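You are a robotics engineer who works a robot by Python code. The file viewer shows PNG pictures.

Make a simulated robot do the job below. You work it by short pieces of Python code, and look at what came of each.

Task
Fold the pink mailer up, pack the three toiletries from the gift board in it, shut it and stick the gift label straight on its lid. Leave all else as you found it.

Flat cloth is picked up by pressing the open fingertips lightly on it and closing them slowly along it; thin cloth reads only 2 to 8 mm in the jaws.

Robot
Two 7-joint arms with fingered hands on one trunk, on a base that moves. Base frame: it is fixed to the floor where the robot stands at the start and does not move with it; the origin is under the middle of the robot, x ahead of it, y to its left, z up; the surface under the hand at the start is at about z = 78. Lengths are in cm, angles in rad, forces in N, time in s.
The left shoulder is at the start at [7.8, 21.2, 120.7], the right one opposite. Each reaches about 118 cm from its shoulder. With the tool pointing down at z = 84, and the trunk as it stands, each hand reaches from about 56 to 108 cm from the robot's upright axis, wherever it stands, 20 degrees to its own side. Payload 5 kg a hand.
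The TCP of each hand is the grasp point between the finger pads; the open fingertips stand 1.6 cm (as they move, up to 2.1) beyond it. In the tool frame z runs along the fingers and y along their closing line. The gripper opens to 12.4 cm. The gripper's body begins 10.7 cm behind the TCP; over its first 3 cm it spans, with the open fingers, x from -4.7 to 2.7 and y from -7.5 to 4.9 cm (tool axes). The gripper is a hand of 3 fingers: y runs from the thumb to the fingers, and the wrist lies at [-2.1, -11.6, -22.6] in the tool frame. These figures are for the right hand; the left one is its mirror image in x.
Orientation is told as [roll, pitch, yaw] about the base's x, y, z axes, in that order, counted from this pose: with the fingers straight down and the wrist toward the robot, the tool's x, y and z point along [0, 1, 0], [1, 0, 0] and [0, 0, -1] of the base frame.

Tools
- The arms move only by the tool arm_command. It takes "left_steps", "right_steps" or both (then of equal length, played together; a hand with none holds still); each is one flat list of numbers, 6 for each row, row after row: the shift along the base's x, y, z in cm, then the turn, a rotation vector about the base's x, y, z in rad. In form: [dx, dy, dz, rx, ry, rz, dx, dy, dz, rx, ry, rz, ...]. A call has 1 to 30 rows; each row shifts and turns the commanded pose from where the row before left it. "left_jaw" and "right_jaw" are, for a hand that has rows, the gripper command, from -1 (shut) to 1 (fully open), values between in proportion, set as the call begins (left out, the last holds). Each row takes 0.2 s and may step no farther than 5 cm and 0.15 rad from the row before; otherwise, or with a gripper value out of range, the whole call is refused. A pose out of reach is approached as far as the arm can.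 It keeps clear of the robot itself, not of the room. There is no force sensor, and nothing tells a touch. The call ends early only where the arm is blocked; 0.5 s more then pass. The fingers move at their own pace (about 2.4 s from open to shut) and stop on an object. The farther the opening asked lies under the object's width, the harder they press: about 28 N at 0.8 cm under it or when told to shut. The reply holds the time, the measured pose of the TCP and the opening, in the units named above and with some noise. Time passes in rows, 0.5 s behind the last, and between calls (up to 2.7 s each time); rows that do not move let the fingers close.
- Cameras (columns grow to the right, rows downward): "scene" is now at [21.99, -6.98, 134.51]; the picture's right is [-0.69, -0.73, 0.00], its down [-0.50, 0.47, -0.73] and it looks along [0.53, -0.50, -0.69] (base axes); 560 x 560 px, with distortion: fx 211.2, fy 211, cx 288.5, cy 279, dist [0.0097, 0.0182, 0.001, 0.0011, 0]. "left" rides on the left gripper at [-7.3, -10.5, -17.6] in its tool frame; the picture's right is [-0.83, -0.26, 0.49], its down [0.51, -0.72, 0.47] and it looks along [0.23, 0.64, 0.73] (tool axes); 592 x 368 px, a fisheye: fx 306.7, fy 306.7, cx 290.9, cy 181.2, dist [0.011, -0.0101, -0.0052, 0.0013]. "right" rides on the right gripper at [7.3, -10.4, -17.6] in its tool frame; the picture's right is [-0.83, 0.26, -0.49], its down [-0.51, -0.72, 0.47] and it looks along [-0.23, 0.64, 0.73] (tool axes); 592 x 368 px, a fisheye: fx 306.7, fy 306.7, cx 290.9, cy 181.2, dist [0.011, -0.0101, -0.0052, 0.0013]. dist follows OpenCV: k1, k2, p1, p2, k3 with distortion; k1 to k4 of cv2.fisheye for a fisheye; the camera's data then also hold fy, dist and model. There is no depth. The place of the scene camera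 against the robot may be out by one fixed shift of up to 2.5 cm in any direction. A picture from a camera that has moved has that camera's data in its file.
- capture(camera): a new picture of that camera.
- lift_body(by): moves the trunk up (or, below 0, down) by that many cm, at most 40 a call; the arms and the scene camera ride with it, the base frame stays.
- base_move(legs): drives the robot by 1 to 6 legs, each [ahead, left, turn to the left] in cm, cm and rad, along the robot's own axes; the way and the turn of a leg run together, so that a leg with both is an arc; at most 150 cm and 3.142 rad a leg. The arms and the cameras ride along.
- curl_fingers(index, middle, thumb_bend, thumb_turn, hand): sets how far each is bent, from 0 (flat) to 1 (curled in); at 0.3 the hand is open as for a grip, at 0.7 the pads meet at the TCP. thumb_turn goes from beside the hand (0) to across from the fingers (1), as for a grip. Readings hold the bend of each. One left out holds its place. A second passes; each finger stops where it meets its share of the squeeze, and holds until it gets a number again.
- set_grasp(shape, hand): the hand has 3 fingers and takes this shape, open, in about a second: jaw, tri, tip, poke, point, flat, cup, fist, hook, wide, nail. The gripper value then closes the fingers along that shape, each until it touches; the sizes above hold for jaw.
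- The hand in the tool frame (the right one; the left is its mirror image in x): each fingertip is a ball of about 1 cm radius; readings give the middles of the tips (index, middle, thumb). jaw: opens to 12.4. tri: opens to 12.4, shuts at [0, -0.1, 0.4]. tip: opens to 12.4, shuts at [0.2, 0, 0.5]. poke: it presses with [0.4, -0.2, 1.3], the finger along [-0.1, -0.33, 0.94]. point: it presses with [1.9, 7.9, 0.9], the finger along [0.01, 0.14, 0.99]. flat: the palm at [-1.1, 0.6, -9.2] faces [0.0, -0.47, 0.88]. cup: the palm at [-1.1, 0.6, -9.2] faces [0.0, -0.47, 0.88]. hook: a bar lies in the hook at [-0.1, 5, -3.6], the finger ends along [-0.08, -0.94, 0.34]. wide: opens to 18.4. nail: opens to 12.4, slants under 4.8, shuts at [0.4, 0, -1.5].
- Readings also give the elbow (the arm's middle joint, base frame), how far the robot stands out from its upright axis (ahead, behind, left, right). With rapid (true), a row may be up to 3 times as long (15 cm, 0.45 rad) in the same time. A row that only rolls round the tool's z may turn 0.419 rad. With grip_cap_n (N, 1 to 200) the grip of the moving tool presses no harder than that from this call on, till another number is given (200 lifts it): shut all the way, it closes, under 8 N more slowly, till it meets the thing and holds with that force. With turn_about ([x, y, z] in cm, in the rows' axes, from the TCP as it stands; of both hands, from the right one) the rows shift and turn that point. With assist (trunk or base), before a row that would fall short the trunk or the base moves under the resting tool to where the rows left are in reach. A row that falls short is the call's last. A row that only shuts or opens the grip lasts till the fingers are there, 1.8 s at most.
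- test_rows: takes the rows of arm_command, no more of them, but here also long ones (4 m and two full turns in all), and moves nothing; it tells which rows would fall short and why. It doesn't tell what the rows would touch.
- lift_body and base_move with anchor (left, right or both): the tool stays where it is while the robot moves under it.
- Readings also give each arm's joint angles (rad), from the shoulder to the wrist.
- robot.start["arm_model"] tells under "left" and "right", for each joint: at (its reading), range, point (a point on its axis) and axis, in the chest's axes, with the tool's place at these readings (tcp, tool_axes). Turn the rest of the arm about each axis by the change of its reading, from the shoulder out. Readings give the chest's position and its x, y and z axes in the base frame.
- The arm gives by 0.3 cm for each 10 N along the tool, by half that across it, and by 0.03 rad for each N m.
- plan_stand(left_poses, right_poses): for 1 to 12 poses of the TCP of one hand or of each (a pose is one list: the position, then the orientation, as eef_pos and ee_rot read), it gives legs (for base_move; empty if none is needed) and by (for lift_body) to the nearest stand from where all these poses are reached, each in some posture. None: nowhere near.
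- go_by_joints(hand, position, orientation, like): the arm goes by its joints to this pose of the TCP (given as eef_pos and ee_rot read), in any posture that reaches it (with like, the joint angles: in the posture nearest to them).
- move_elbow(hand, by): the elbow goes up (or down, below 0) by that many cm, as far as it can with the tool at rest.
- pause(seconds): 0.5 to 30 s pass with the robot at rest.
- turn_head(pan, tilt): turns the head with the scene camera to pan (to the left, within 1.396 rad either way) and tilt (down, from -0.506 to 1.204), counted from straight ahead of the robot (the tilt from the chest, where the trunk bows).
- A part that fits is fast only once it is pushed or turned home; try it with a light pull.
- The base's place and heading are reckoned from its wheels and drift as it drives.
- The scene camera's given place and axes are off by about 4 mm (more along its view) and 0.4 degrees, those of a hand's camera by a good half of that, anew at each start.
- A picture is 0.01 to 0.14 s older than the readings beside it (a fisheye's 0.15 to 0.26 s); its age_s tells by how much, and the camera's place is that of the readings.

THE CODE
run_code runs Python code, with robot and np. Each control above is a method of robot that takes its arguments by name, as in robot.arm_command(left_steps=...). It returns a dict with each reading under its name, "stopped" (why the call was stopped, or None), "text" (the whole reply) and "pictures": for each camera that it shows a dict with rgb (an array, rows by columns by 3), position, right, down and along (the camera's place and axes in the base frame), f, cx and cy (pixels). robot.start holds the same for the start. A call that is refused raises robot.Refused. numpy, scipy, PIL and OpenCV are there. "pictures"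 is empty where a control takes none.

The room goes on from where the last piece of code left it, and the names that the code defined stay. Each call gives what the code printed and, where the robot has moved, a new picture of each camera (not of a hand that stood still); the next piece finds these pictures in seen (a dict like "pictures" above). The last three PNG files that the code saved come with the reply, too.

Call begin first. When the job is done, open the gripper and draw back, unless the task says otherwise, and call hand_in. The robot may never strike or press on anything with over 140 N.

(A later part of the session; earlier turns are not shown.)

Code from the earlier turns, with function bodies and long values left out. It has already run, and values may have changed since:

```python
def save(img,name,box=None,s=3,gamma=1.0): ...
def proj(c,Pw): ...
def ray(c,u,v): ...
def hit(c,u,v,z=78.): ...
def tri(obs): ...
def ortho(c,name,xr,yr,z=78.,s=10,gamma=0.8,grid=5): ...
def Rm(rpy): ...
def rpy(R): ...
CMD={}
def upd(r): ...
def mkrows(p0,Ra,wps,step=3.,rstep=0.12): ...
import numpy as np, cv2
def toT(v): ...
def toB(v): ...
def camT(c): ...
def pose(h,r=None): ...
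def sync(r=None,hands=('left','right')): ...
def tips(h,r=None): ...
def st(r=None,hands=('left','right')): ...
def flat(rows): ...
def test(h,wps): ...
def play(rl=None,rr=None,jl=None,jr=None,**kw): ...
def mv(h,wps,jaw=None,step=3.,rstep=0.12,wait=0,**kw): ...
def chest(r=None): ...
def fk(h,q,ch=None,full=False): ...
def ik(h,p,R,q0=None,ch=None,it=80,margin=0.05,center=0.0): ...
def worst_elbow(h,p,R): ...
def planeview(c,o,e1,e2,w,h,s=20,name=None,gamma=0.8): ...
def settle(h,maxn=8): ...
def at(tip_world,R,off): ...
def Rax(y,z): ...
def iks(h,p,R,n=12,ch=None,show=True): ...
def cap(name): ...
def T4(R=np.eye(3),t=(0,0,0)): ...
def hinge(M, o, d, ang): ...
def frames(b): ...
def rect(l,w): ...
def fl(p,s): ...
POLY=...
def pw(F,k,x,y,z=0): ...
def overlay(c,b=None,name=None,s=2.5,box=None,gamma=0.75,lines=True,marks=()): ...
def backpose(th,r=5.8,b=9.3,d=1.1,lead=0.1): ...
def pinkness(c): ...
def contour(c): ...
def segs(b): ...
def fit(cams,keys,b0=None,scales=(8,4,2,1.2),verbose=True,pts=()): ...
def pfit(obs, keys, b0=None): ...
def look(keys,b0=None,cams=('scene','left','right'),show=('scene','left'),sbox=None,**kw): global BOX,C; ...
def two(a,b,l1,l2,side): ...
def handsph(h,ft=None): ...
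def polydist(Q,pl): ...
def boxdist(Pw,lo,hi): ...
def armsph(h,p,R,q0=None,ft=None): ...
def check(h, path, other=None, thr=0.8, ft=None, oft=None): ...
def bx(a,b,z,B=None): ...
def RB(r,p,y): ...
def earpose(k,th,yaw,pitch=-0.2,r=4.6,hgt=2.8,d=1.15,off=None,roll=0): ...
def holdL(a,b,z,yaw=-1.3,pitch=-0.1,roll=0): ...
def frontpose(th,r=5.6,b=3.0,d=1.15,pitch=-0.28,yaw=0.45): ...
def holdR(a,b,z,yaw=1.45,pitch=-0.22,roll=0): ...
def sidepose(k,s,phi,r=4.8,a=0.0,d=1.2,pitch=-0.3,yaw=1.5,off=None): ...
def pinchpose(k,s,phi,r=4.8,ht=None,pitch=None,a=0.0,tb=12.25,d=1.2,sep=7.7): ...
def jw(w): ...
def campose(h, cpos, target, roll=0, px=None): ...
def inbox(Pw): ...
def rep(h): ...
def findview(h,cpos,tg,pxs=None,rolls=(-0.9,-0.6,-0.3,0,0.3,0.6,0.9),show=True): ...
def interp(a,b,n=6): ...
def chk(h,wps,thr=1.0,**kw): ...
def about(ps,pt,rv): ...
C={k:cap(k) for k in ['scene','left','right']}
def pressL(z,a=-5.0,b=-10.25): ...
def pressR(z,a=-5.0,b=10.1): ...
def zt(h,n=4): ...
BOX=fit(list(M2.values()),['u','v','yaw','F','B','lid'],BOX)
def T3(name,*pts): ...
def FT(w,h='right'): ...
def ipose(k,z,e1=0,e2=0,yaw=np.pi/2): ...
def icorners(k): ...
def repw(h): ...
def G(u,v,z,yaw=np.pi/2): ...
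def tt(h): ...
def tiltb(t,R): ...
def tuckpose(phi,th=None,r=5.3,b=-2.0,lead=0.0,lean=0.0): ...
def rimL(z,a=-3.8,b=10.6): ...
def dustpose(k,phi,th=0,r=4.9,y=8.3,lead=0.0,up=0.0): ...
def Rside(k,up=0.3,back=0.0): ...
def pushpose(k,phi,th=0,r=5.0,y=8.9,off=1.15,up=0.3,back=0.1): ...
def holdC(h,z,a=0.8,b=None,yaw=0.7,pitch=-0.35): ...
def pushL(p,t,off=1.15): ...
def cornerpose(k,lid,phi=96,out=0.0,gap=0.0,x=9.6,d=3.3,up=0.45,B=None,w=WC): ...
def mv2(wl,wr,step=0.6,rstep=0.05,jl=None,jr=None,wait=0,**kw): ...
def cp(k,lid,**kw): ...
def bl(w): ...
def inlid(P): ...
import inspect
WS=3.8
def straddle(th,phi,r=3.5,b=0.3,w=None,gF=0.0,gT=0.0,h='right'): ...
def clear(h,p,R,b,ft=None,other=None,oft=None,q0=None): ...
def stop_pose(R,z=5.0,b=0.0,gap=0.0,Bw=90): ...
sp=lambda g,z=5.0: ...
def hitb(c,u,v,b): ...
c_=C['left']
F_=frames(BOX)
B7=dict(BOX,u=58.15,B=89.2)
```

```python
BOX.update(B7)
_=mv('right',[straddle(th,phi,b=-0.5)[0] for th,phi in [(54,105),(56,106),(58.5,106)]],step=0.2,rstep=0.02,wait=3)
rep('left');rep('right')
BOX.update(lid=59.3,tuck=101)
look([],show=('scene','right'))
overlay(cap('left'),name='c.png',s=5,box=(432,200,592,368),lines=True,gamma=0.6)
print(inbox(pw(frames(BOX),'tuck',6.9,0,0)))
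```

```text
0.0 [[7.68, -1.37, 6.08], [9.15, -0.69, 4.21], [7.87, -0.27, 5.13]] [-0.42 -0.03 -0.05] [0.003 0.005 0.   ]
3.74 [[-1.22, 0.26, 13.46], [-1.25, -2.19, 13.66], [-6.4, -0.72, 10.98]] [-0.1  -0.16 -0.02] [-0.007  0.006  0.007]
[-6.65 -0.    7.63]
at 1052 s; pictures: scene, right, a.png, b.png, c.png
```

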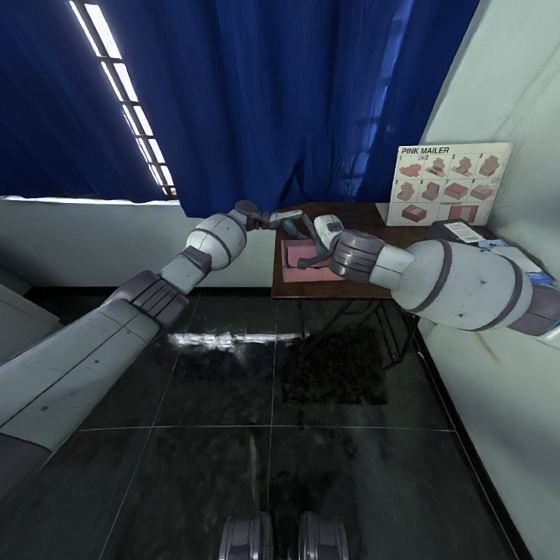

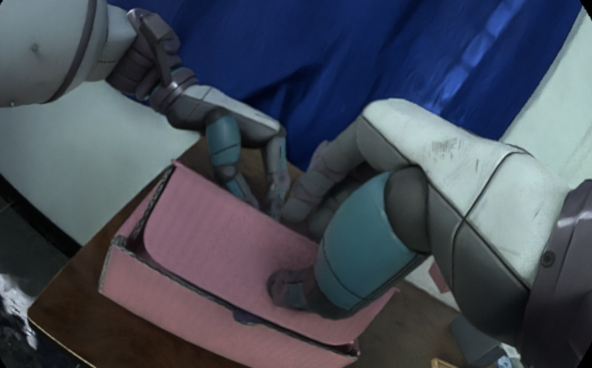

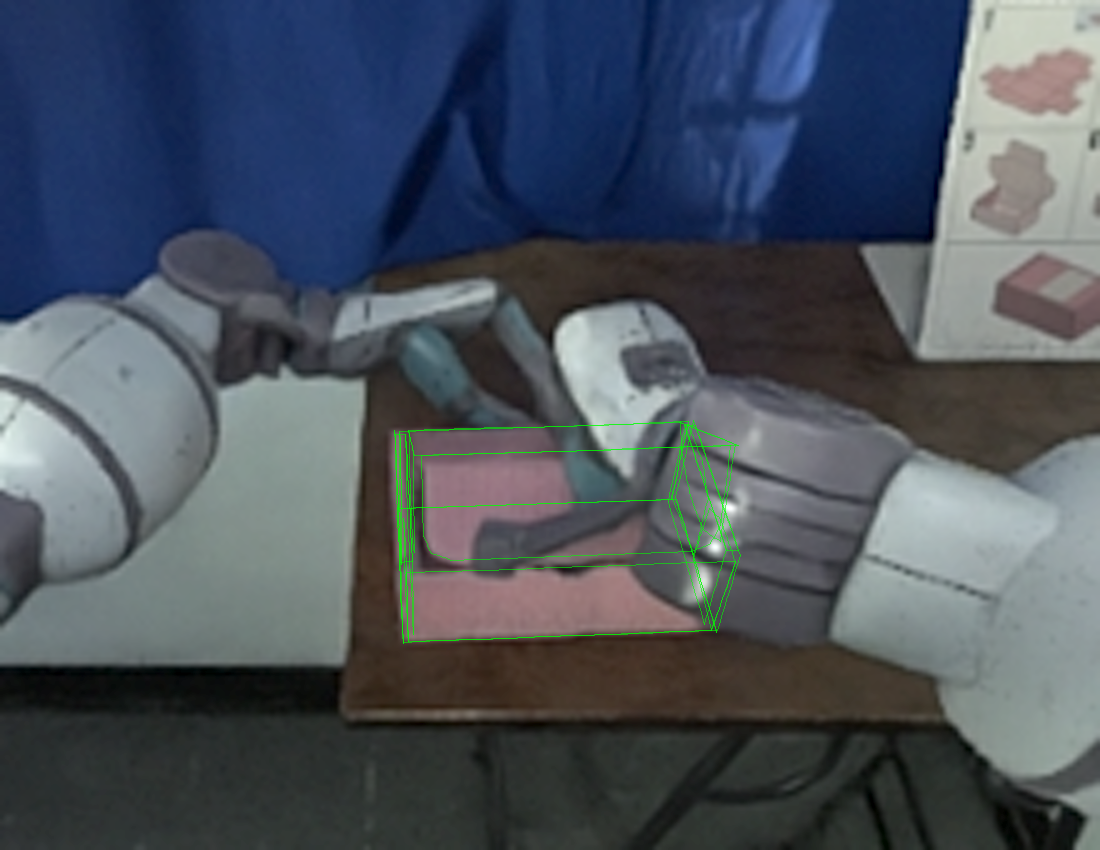

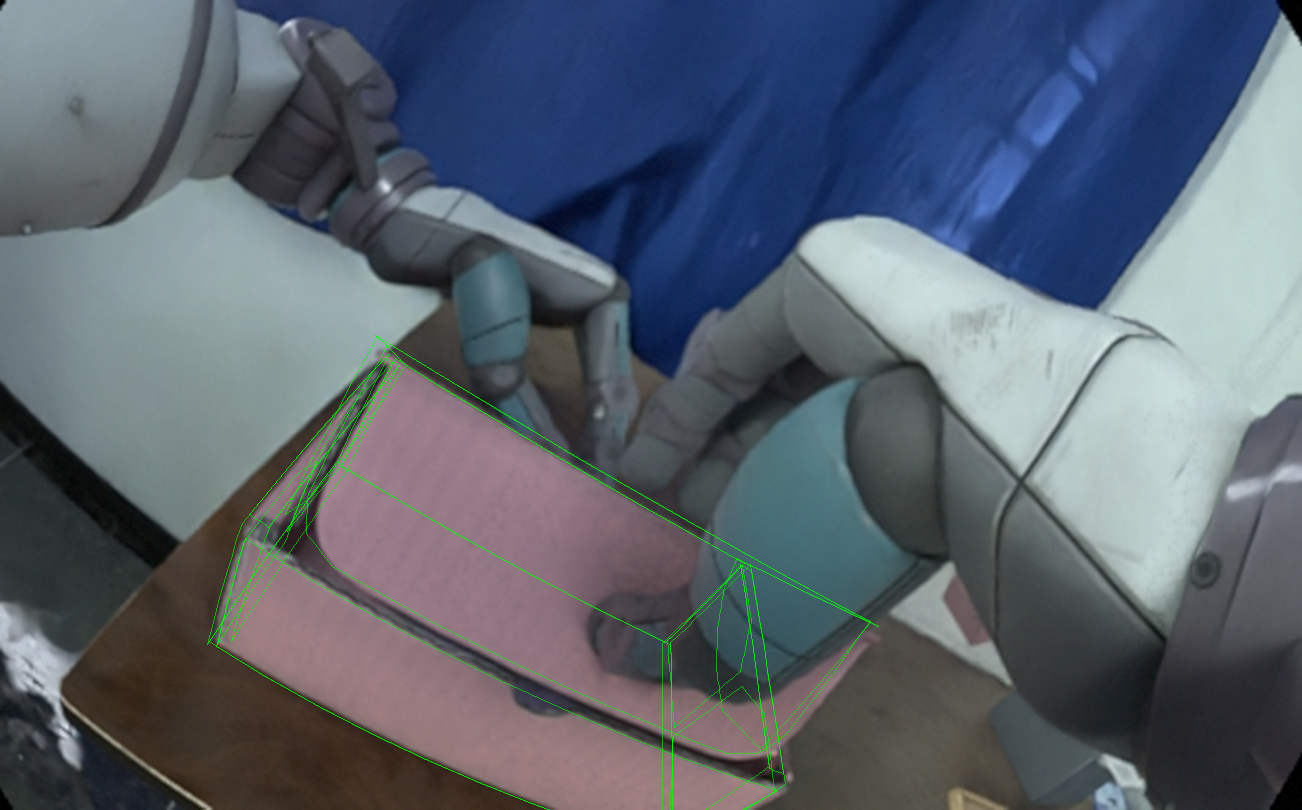

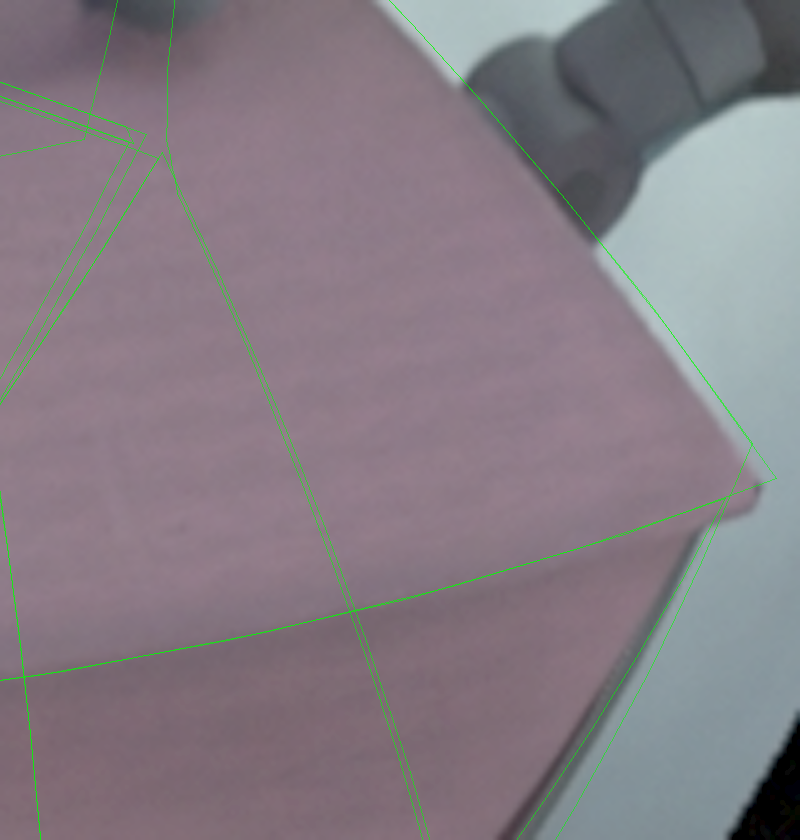

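```python
BOX.update(B7)
_=mv('right',[straddle(th,phi,b=-0.5)[0] for th,phi in [(60.5,106.5),(63,106)]],step=0.2,rstep=0.02,wait=3)
rep('left');rep('right')
BOX.update(lid=64.5,tuck=100)
C={k:cap(k) for k in ('left','right')}
overlay(C['right'],name='a.png',s=4,box=(70,130,400,368),lines=False,gamma=0.6)
overlay(C['left'],name='b.png',s=2.2,lines=True,gamma=0.6)
print(inbox(pw(frames(BOX),'tuck',6.9,0,0)))
```

```text
0.0 [[7.74, -1.45, 6.22], [9.29, -0.85, 4.26], [7.97, -0.22, 5.06]] [-0.24 -0.09  0.11] [-0.     0.003  0.004]
3.68 [[-1.59, 0.38, 13.08], [-1.63, -2.07, 13.26], [-6.57, -0.59, 10.21]] [-0.01 -0.04  0.24] [-0.006  0.008  0.007]
[-6.74  0.    6.44]
at 1054 s; pictures: scene, right, a.png, b.png
```

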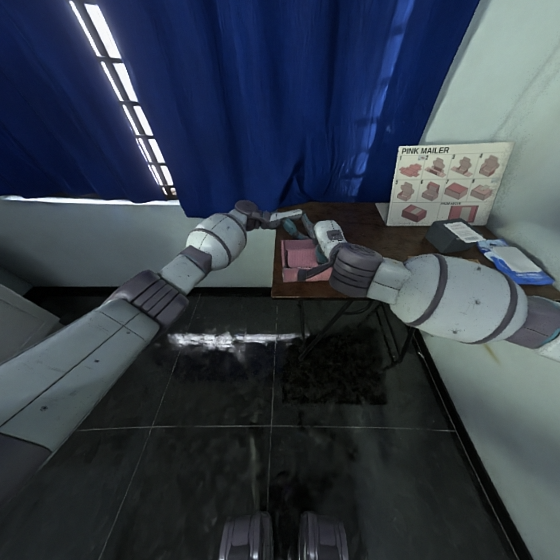

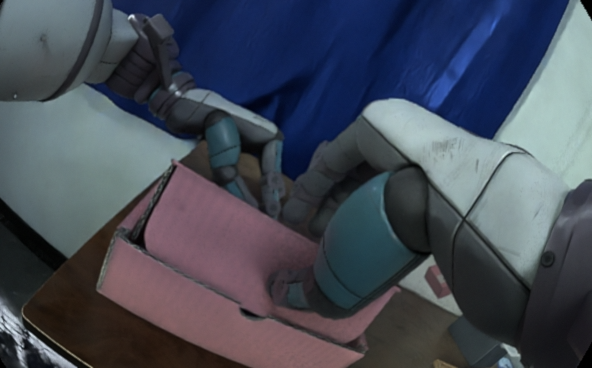

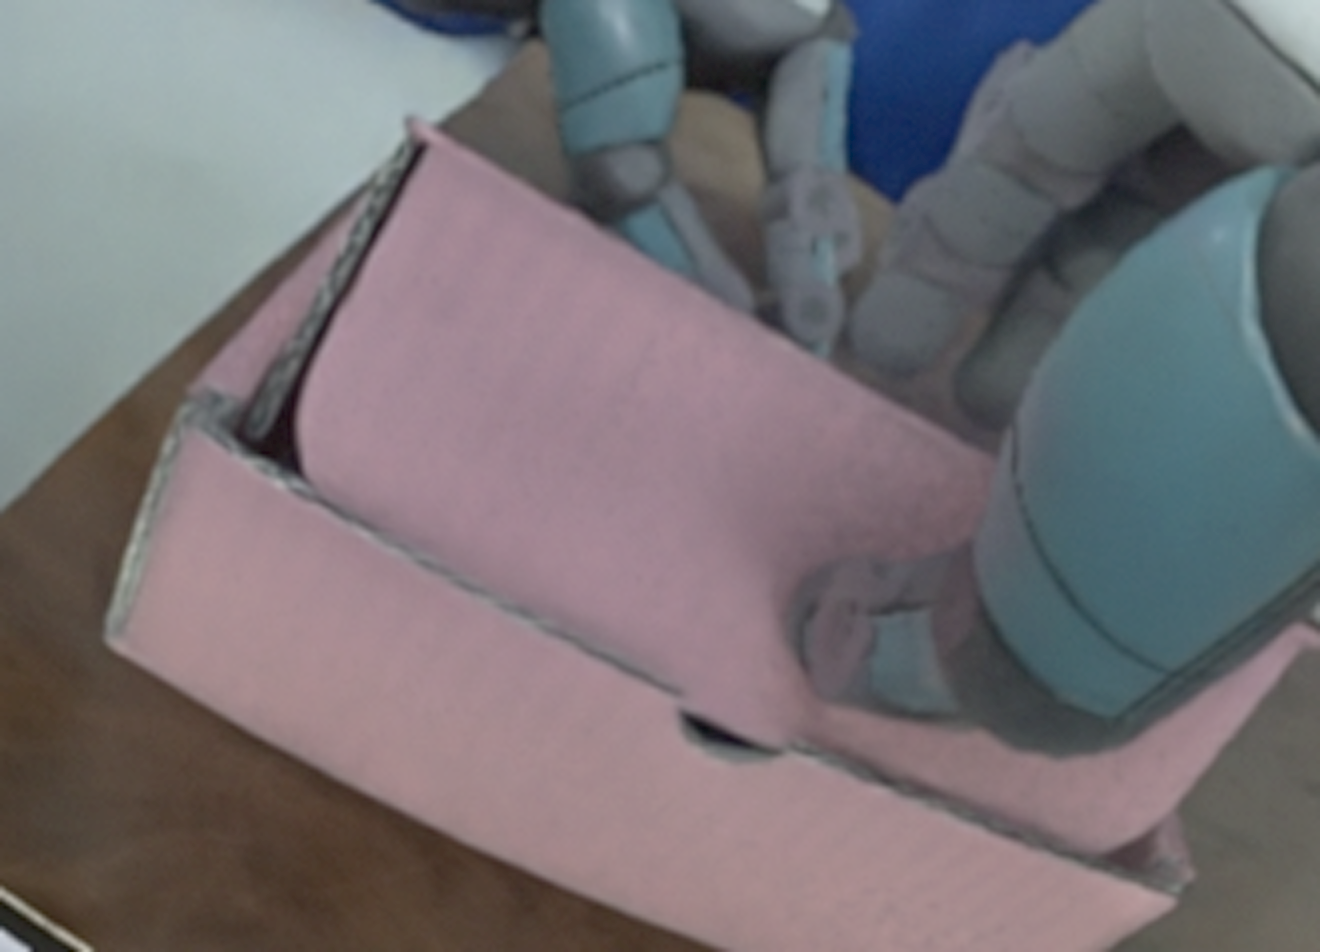

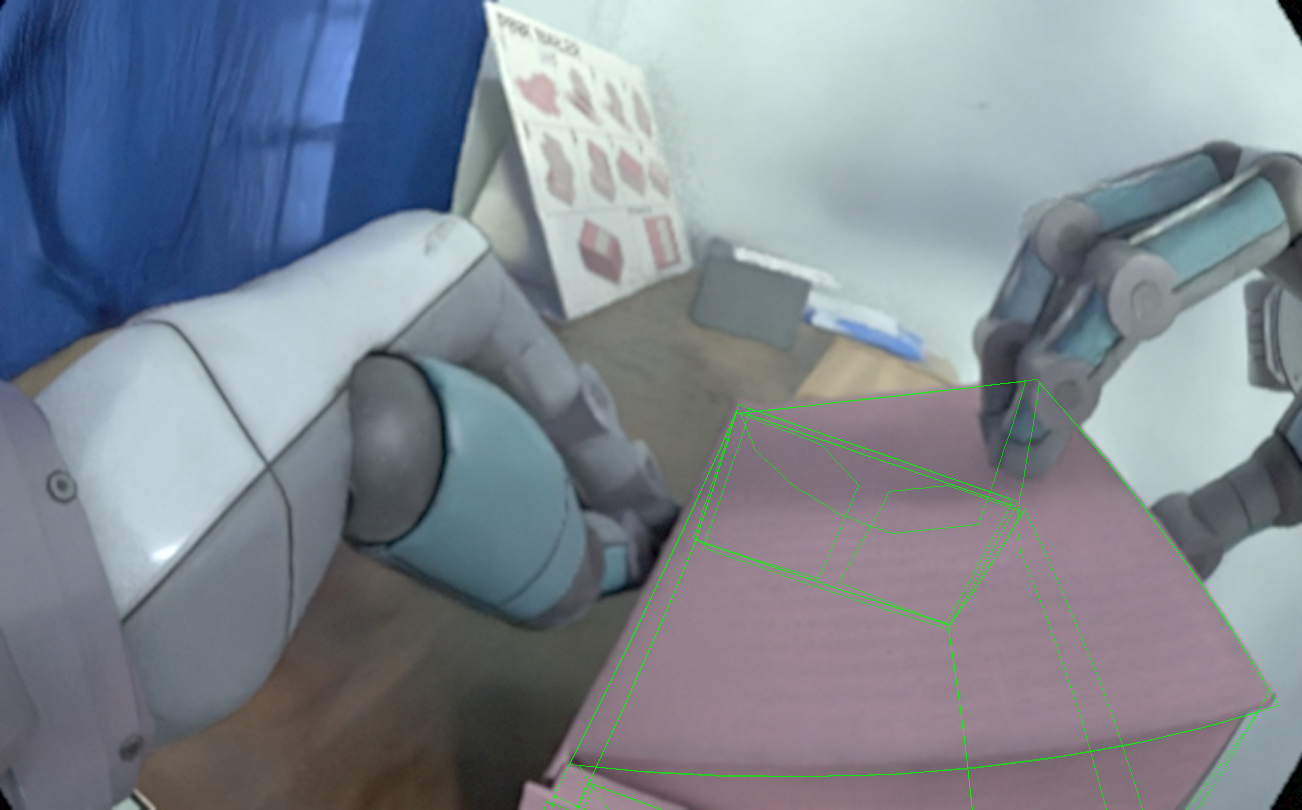

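```python
BOX.update(B7)
_=mv('right',[straddle(th,phi,b=-0.5)[0] for th,phi in [(66,105),(69,102.5)]],step=0.2,rstep=0.02,wait=1)
rep('right')
def lidpress(th,x=10.3,t=0.2,b=0.35,g=0.0,w=None):
    w=WS if w is None else w
    bb=dict(BOX,lid=th-(BOX['B']-90)); F_=frames(bb)
    R=RB(0,-t,0)
    return at(pw(F_,'lid',x,b,-1.22-g),R,FT(w)[0])
print(inbox(CMD['right'][0]+CMD['right'][1]@FT(WS)[0]), straddle(69,102.5,b=-0.5)[2:], inbox(pw(frames(dict(BOX,lid=69.8)),'lid',10.2,0.35,-1.22)))
_=mv('right',[lidpress(69,10.2,0.5),lidpress(69.5,10.2,0.35),lidpress(70,10.25,0.2)],step=0.3,rstep=0.03,wait=3)
rep('left');rep('right')
BOX.update(lid=70.8,tuck=95)
C={k:cap(k) for k in ('left','right')}
overlay(C['right'],name='a.png',s=4,box=(70,130,400,368),lines=False,gamma=0.6)
overlay(C['left'],name='b.png',s=2.2,lines=True,gamma=0.6)
```

```text
3.74 [[-2.22, 0.13, 12.11], [-2.29, -2.32, 12.29], [-6.88, -0.81, 8.76]] [ 0.09 -0.26  0.11] [-0.006  0.006  0.002]
[-2.24  0.35 12.1 ] (0.6455446489155293, np.float64(10.211110590875666)) [-2.23  0.35 12.09]
0.0 [[7.53, -1.32, 6.02], [9.17, -0.84, 4.21], [7.93, -0.31, 5.11]] [-0.39 -0.11  0.03] [ 0.001  0.007 -0.001]
3.64 [[-2.37, 0.37, 11.93], [-2.17, -2.1, 11.99], [-8.06, -0.67, 10.81]] [ 0.08 -0.02  0.02] [-0.001 -0.001  0.004]
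at 1061 s; pictures: scene, right, a.png, b.png
```

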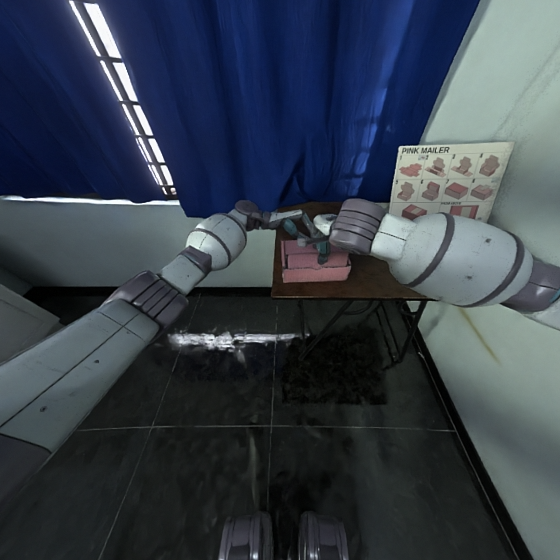

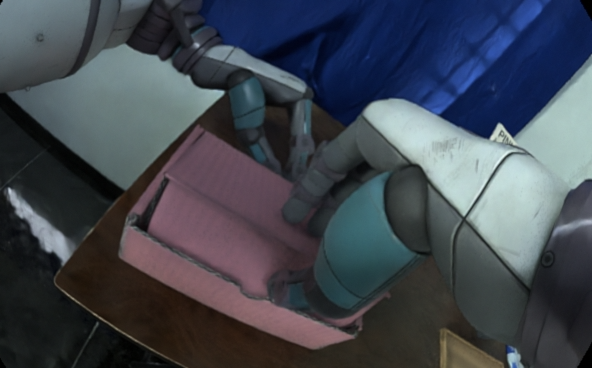

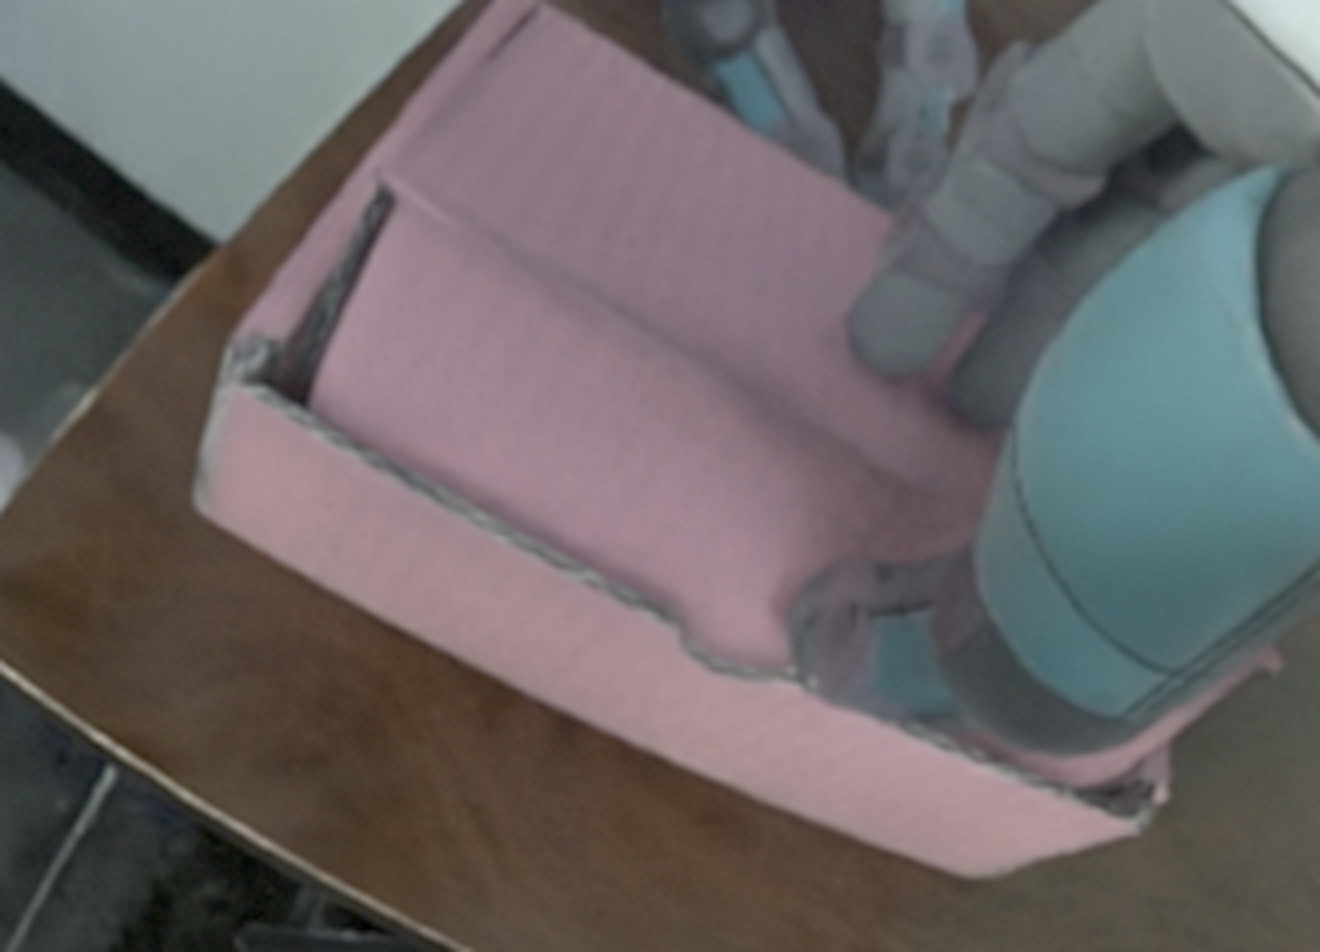

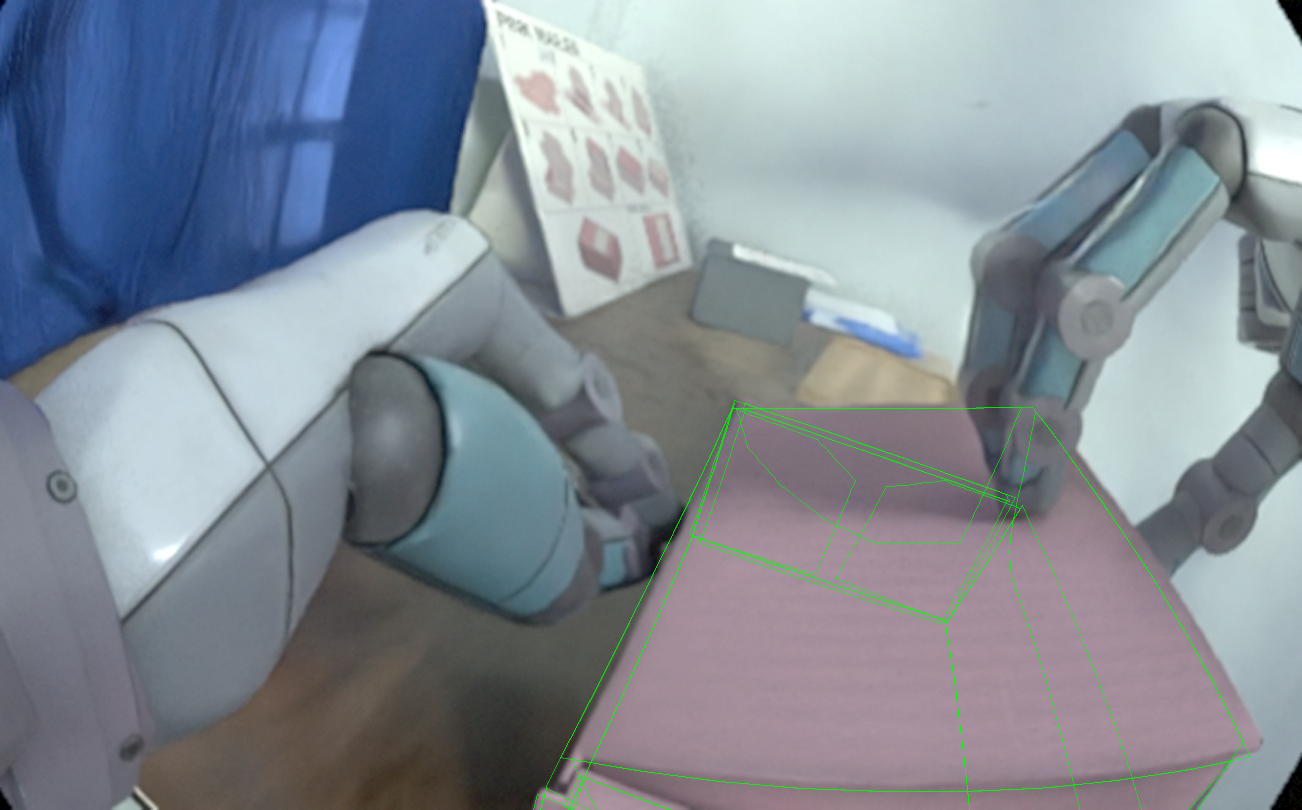

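```python
BOX.update(B7); BOX['B']=90
wr=[lidpress(72,10.3,0.12),lidpress(76,10.3,0.06),lidpress(80,10.3,0.05),lidpress(84,10.3,0.05),lidpress(87,10.3,0.05)]
test('right',wr)
_=mv('right',wr,step=0.25,rstep=0.03,wait=3)
rep('left');rep('right')
BOX.update(lid=86.5,tuck=88)
C={k:cap(k) for k in ('left','right')}
overlay(C['right'],name='a.png',s=4,box=(70,100,400,368),lines=False,gamma=0.6)
overlay(C['left'],name='b.png',s=2.2,lines=True,gamma=0.6)
```

```text
every row is in reach
right fingertips at the last pose, as now bent (base frame): [[53.3, -12.0, 87.2], [52.9, -14.5, 87.2], [47.4, -11.8, 87.1]]
0.0 [[7.52, -1.34, 6.03], [9.24, -0.93, 4.24], [8.08, -0.39, 5.12]] [-0.39 -0.13  0.04] [ 0.001  0.007 -0.001]
3.83 [[-3.6, 0.28, 9.12], [-3.44, -2.2, 9.02], [-9.36, -0.72, 8.79]] [-0.01 -0.09  0.02] [0.002 0.    0.003]
at 1068 s; pictures: scene, right, a.png, b.png
```

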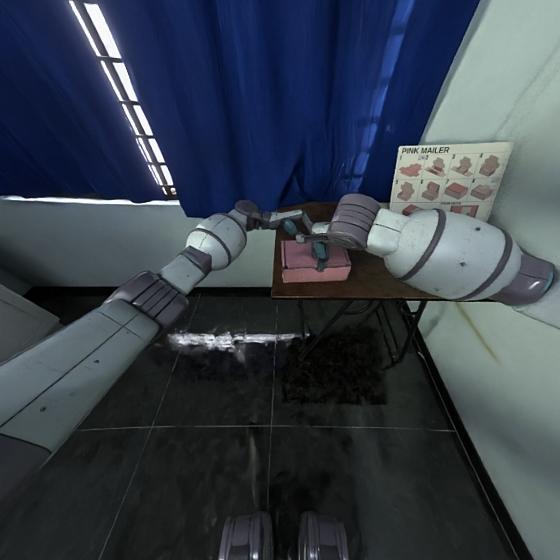

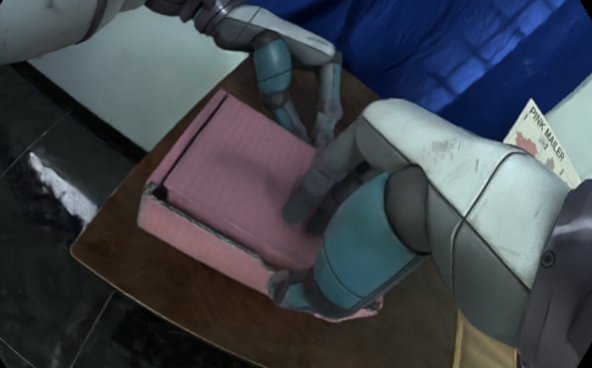

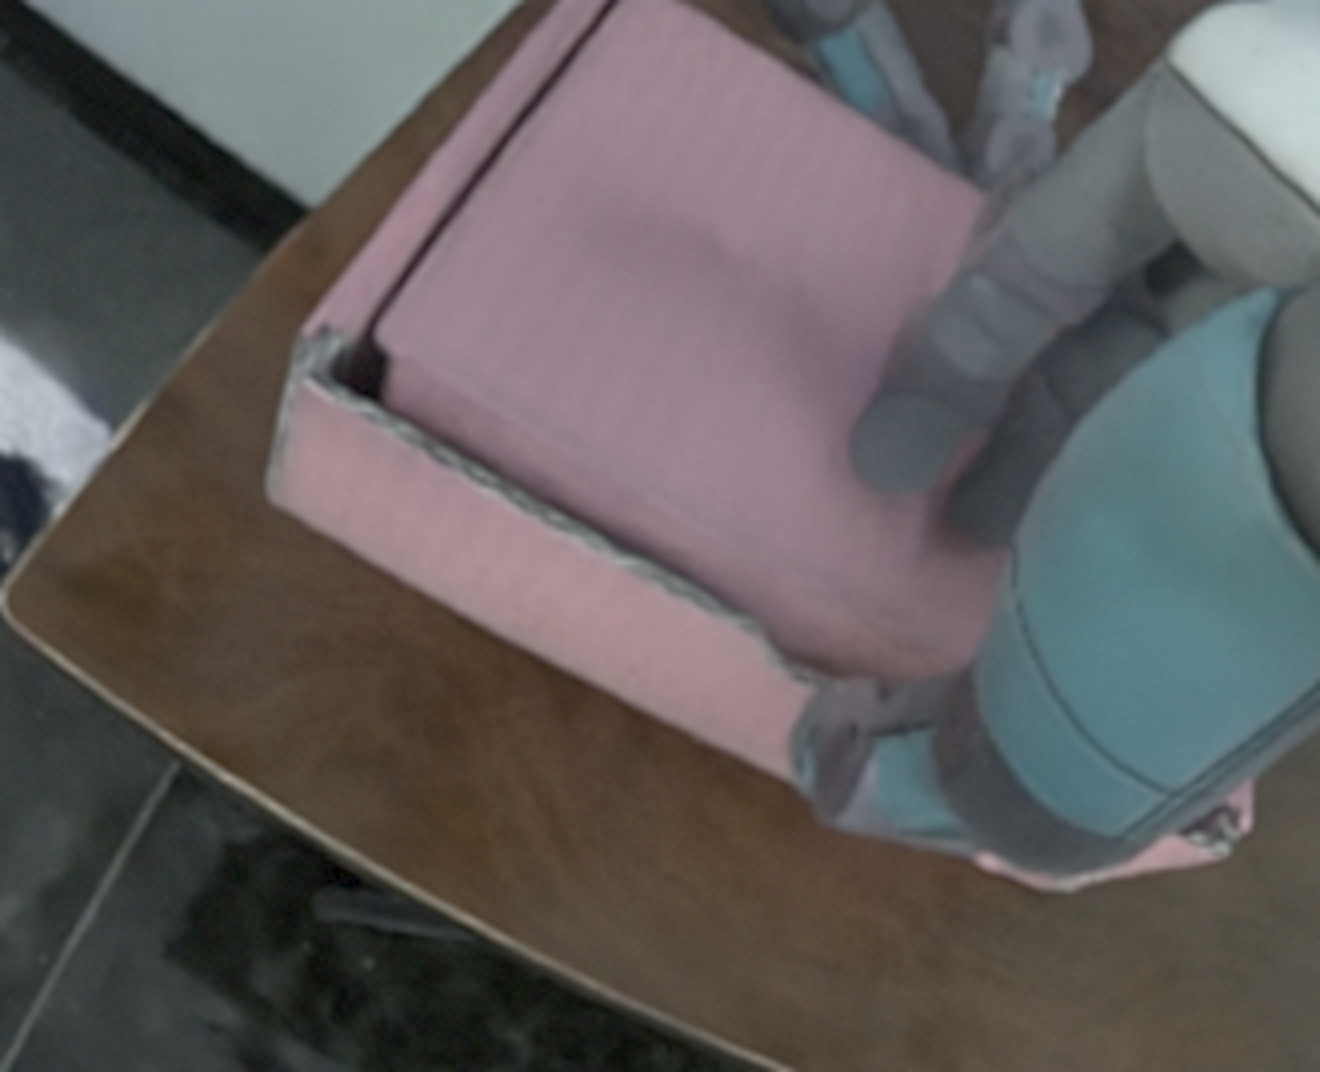

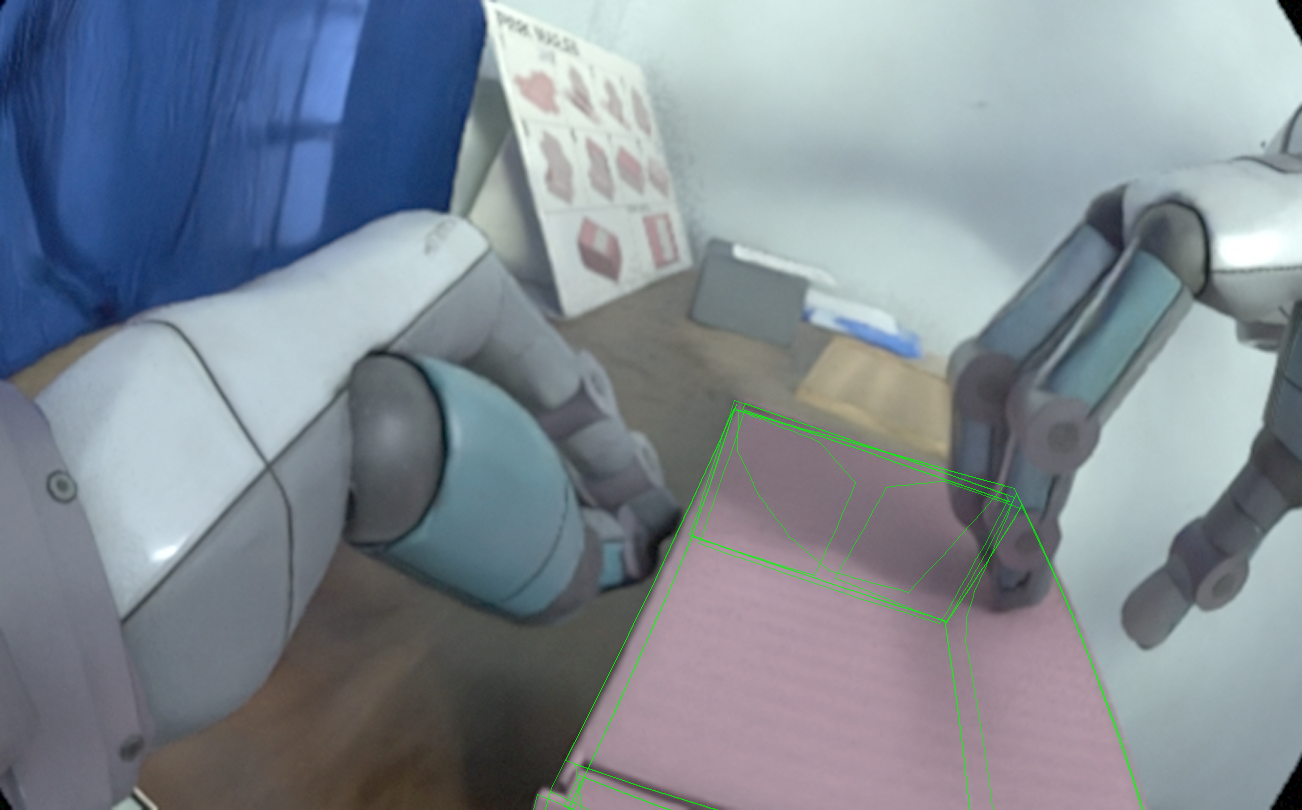

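```python
for th in (89,90.5,92,93.5):
    _=mv('right',[lidpress(th,10.3,0.05)],step=0.15,rstep=0.03,wait=2)
    print(th,end=' '); rep('right')
    if (pose('right')[0]-CMD['right'][0])[2]>0.4: break
C={k:cap(k) for k in ('left','right')}
overlay(C['right'],name='a.png',s=4,box=(70,70,400,368),lines=False,gamma=0.6)
overlay(C['left'],name='b.png',s=2.2,lines=False,gamma=0.6)
```

```text
89 3.71 [[-3.49, 0.33, 8.94], [-3.43, -2.09, 8.91], [-9.35, -0.61, 8.66]] [0.06 0.02 0.26] [ 0.002 -0.002  0.001]
90.5 3.69 [[-3.63, 0.2, 8.46], [-3.48, -2.21, 8.46], [-9.4, -0.74, 8.21]] [ 0.05 -0.1   0.08] [ 0.002 -0.002  0.003]
92 3.69 [[-3.73, 0.28, 8.27], [-3.61, -2.27, 8.32], [-9.52, -0.78, 8.07]] [-0.05 -0.15  0.21] [ 0.002 -0.002  0.001]
93.5 3.73 [[-3.67, 0.25, 8.1], [-3.54, -2.3, 8.14], [-9.46, -0.82, 7.87]] [ 0.03 -0.19  0.29] [ 0.006 -0.007  0.003]
at 1076 s; pictures: scene, right, a.png, b.png
```

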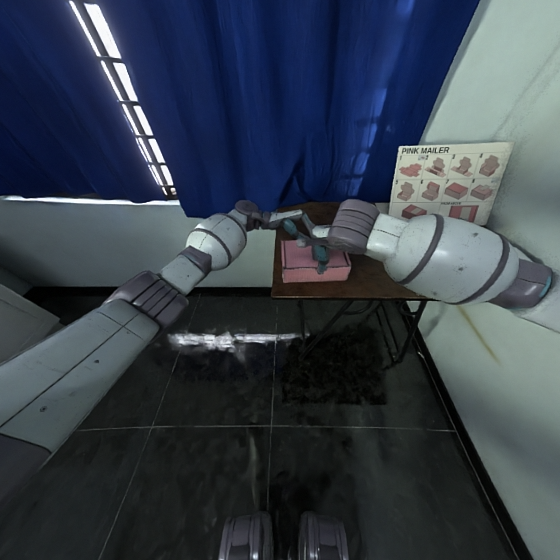

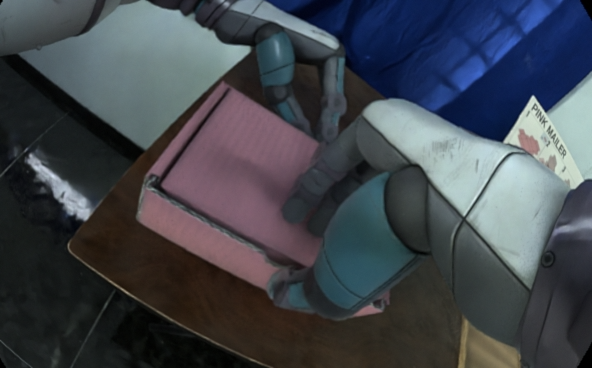

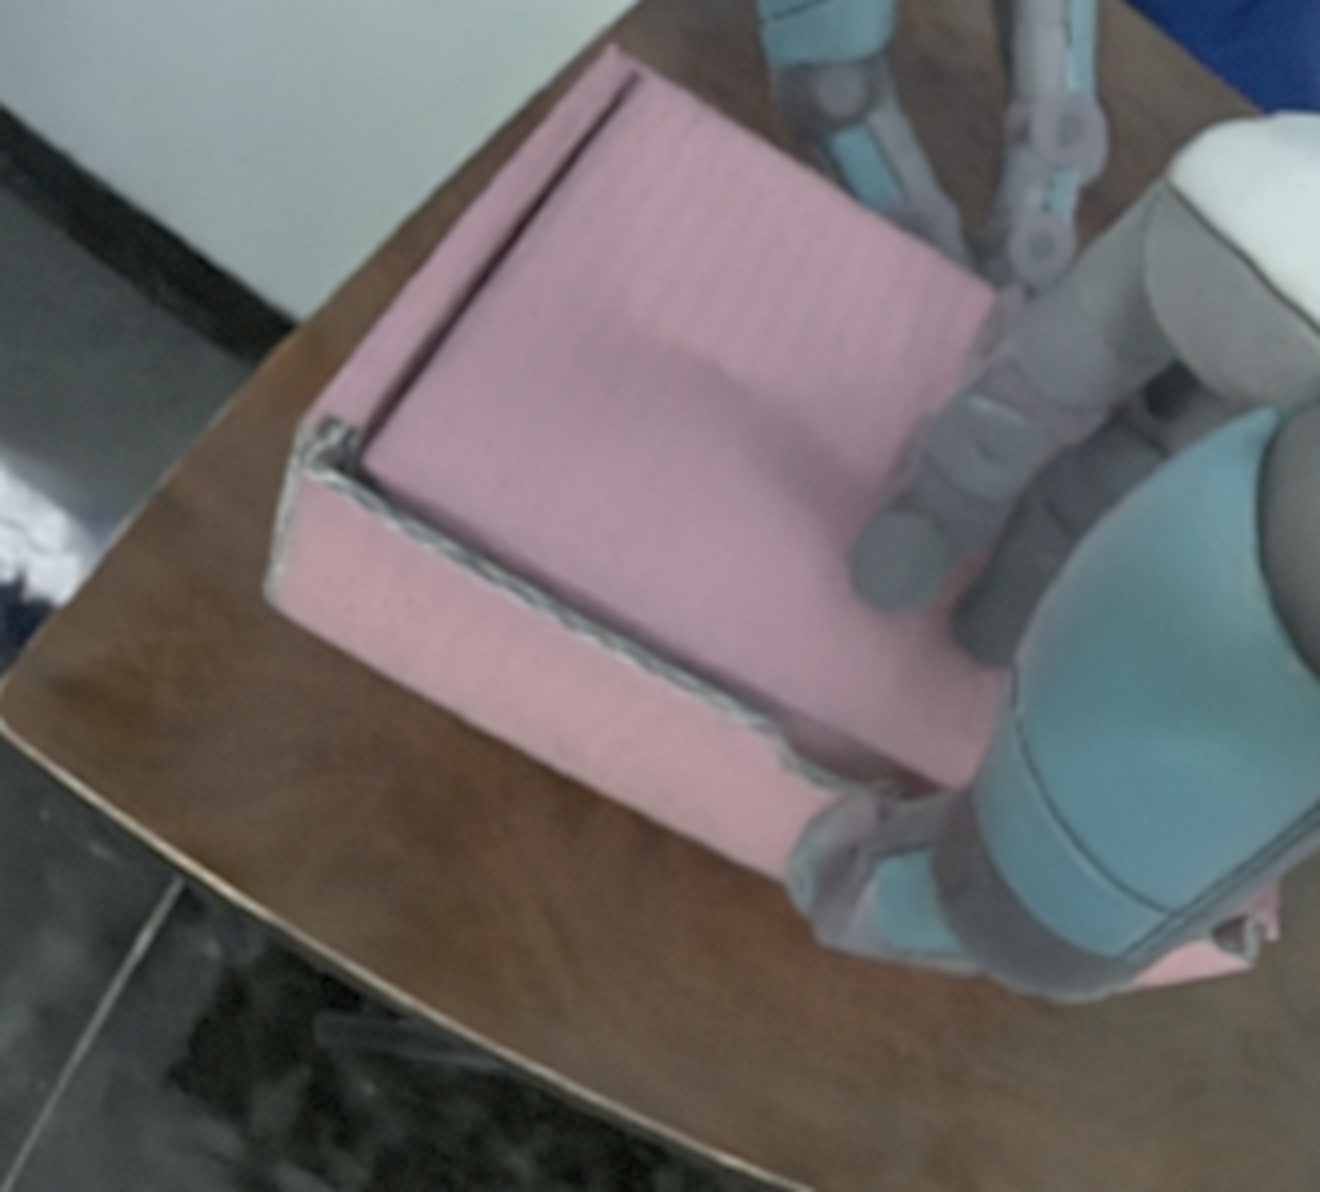

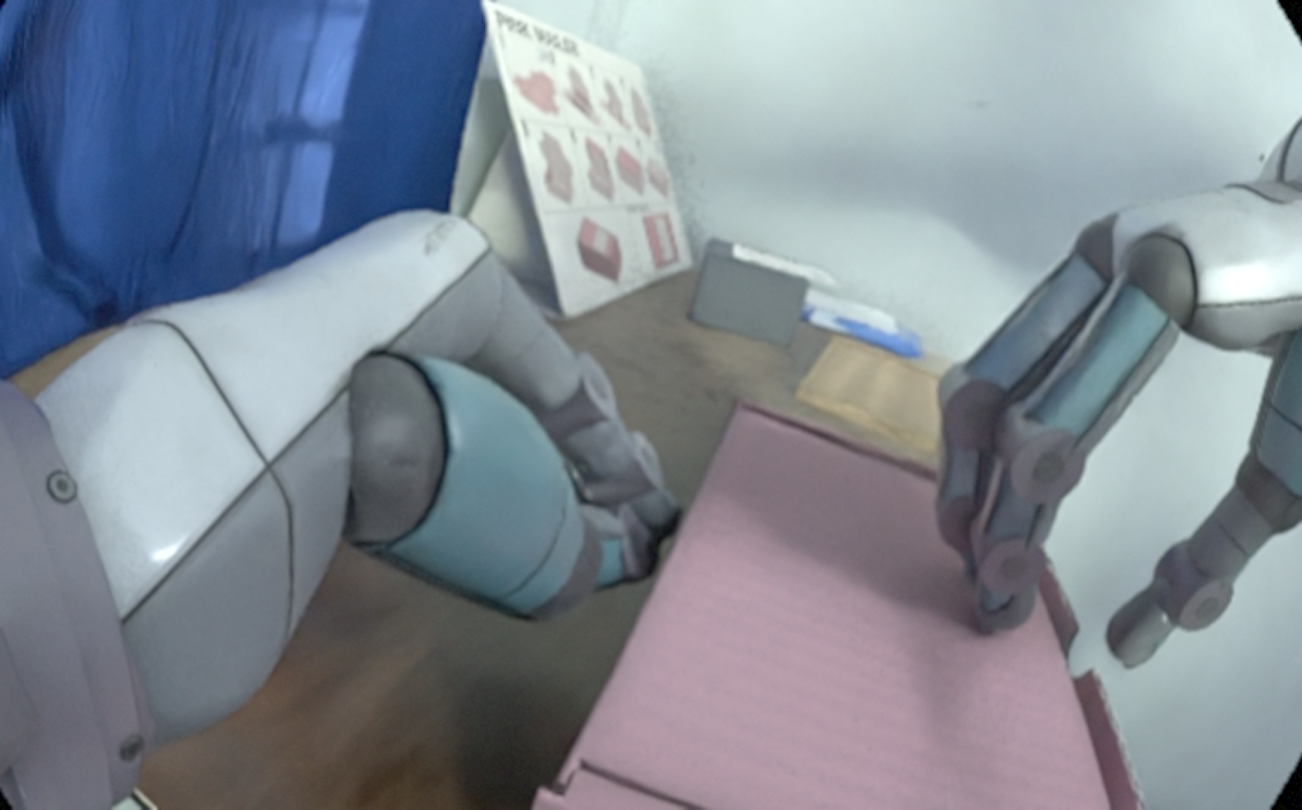

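```python
_=upd(robot.pause(seconds=5))
pR,RR_=CMD['right']
_=mv('right',[(pR+np.array([0,0,1.5]),RR_)],step=0.2)
_=mv('right',[(pR+np.array([0,0,4.0]),RB(0,-0.1,0))],step=0.6,wait=5)
rep('right')
BOX.update(lid=88,tuck=88,B=90)
C={k:cap(k) for k in ('left','right','scene')}
overlay(C['right'],name='a.png',s=4,box=(70,70,400,368),lines=False,gamma=0.6)
overlay(C['left'],name='b.png',s=2.2,lines=True,gamma=0.6)
```

```text
3.65 [[-3.71, 0.22, 12.18], [-3.63, -2.3, 12.09], [-9.53, -0.83, 11.57]] [-0.07 -0.19  0.11] [-0.001  0.002  0.003]
at 1088 s; pictures: scene, right, a.png, b.png
```

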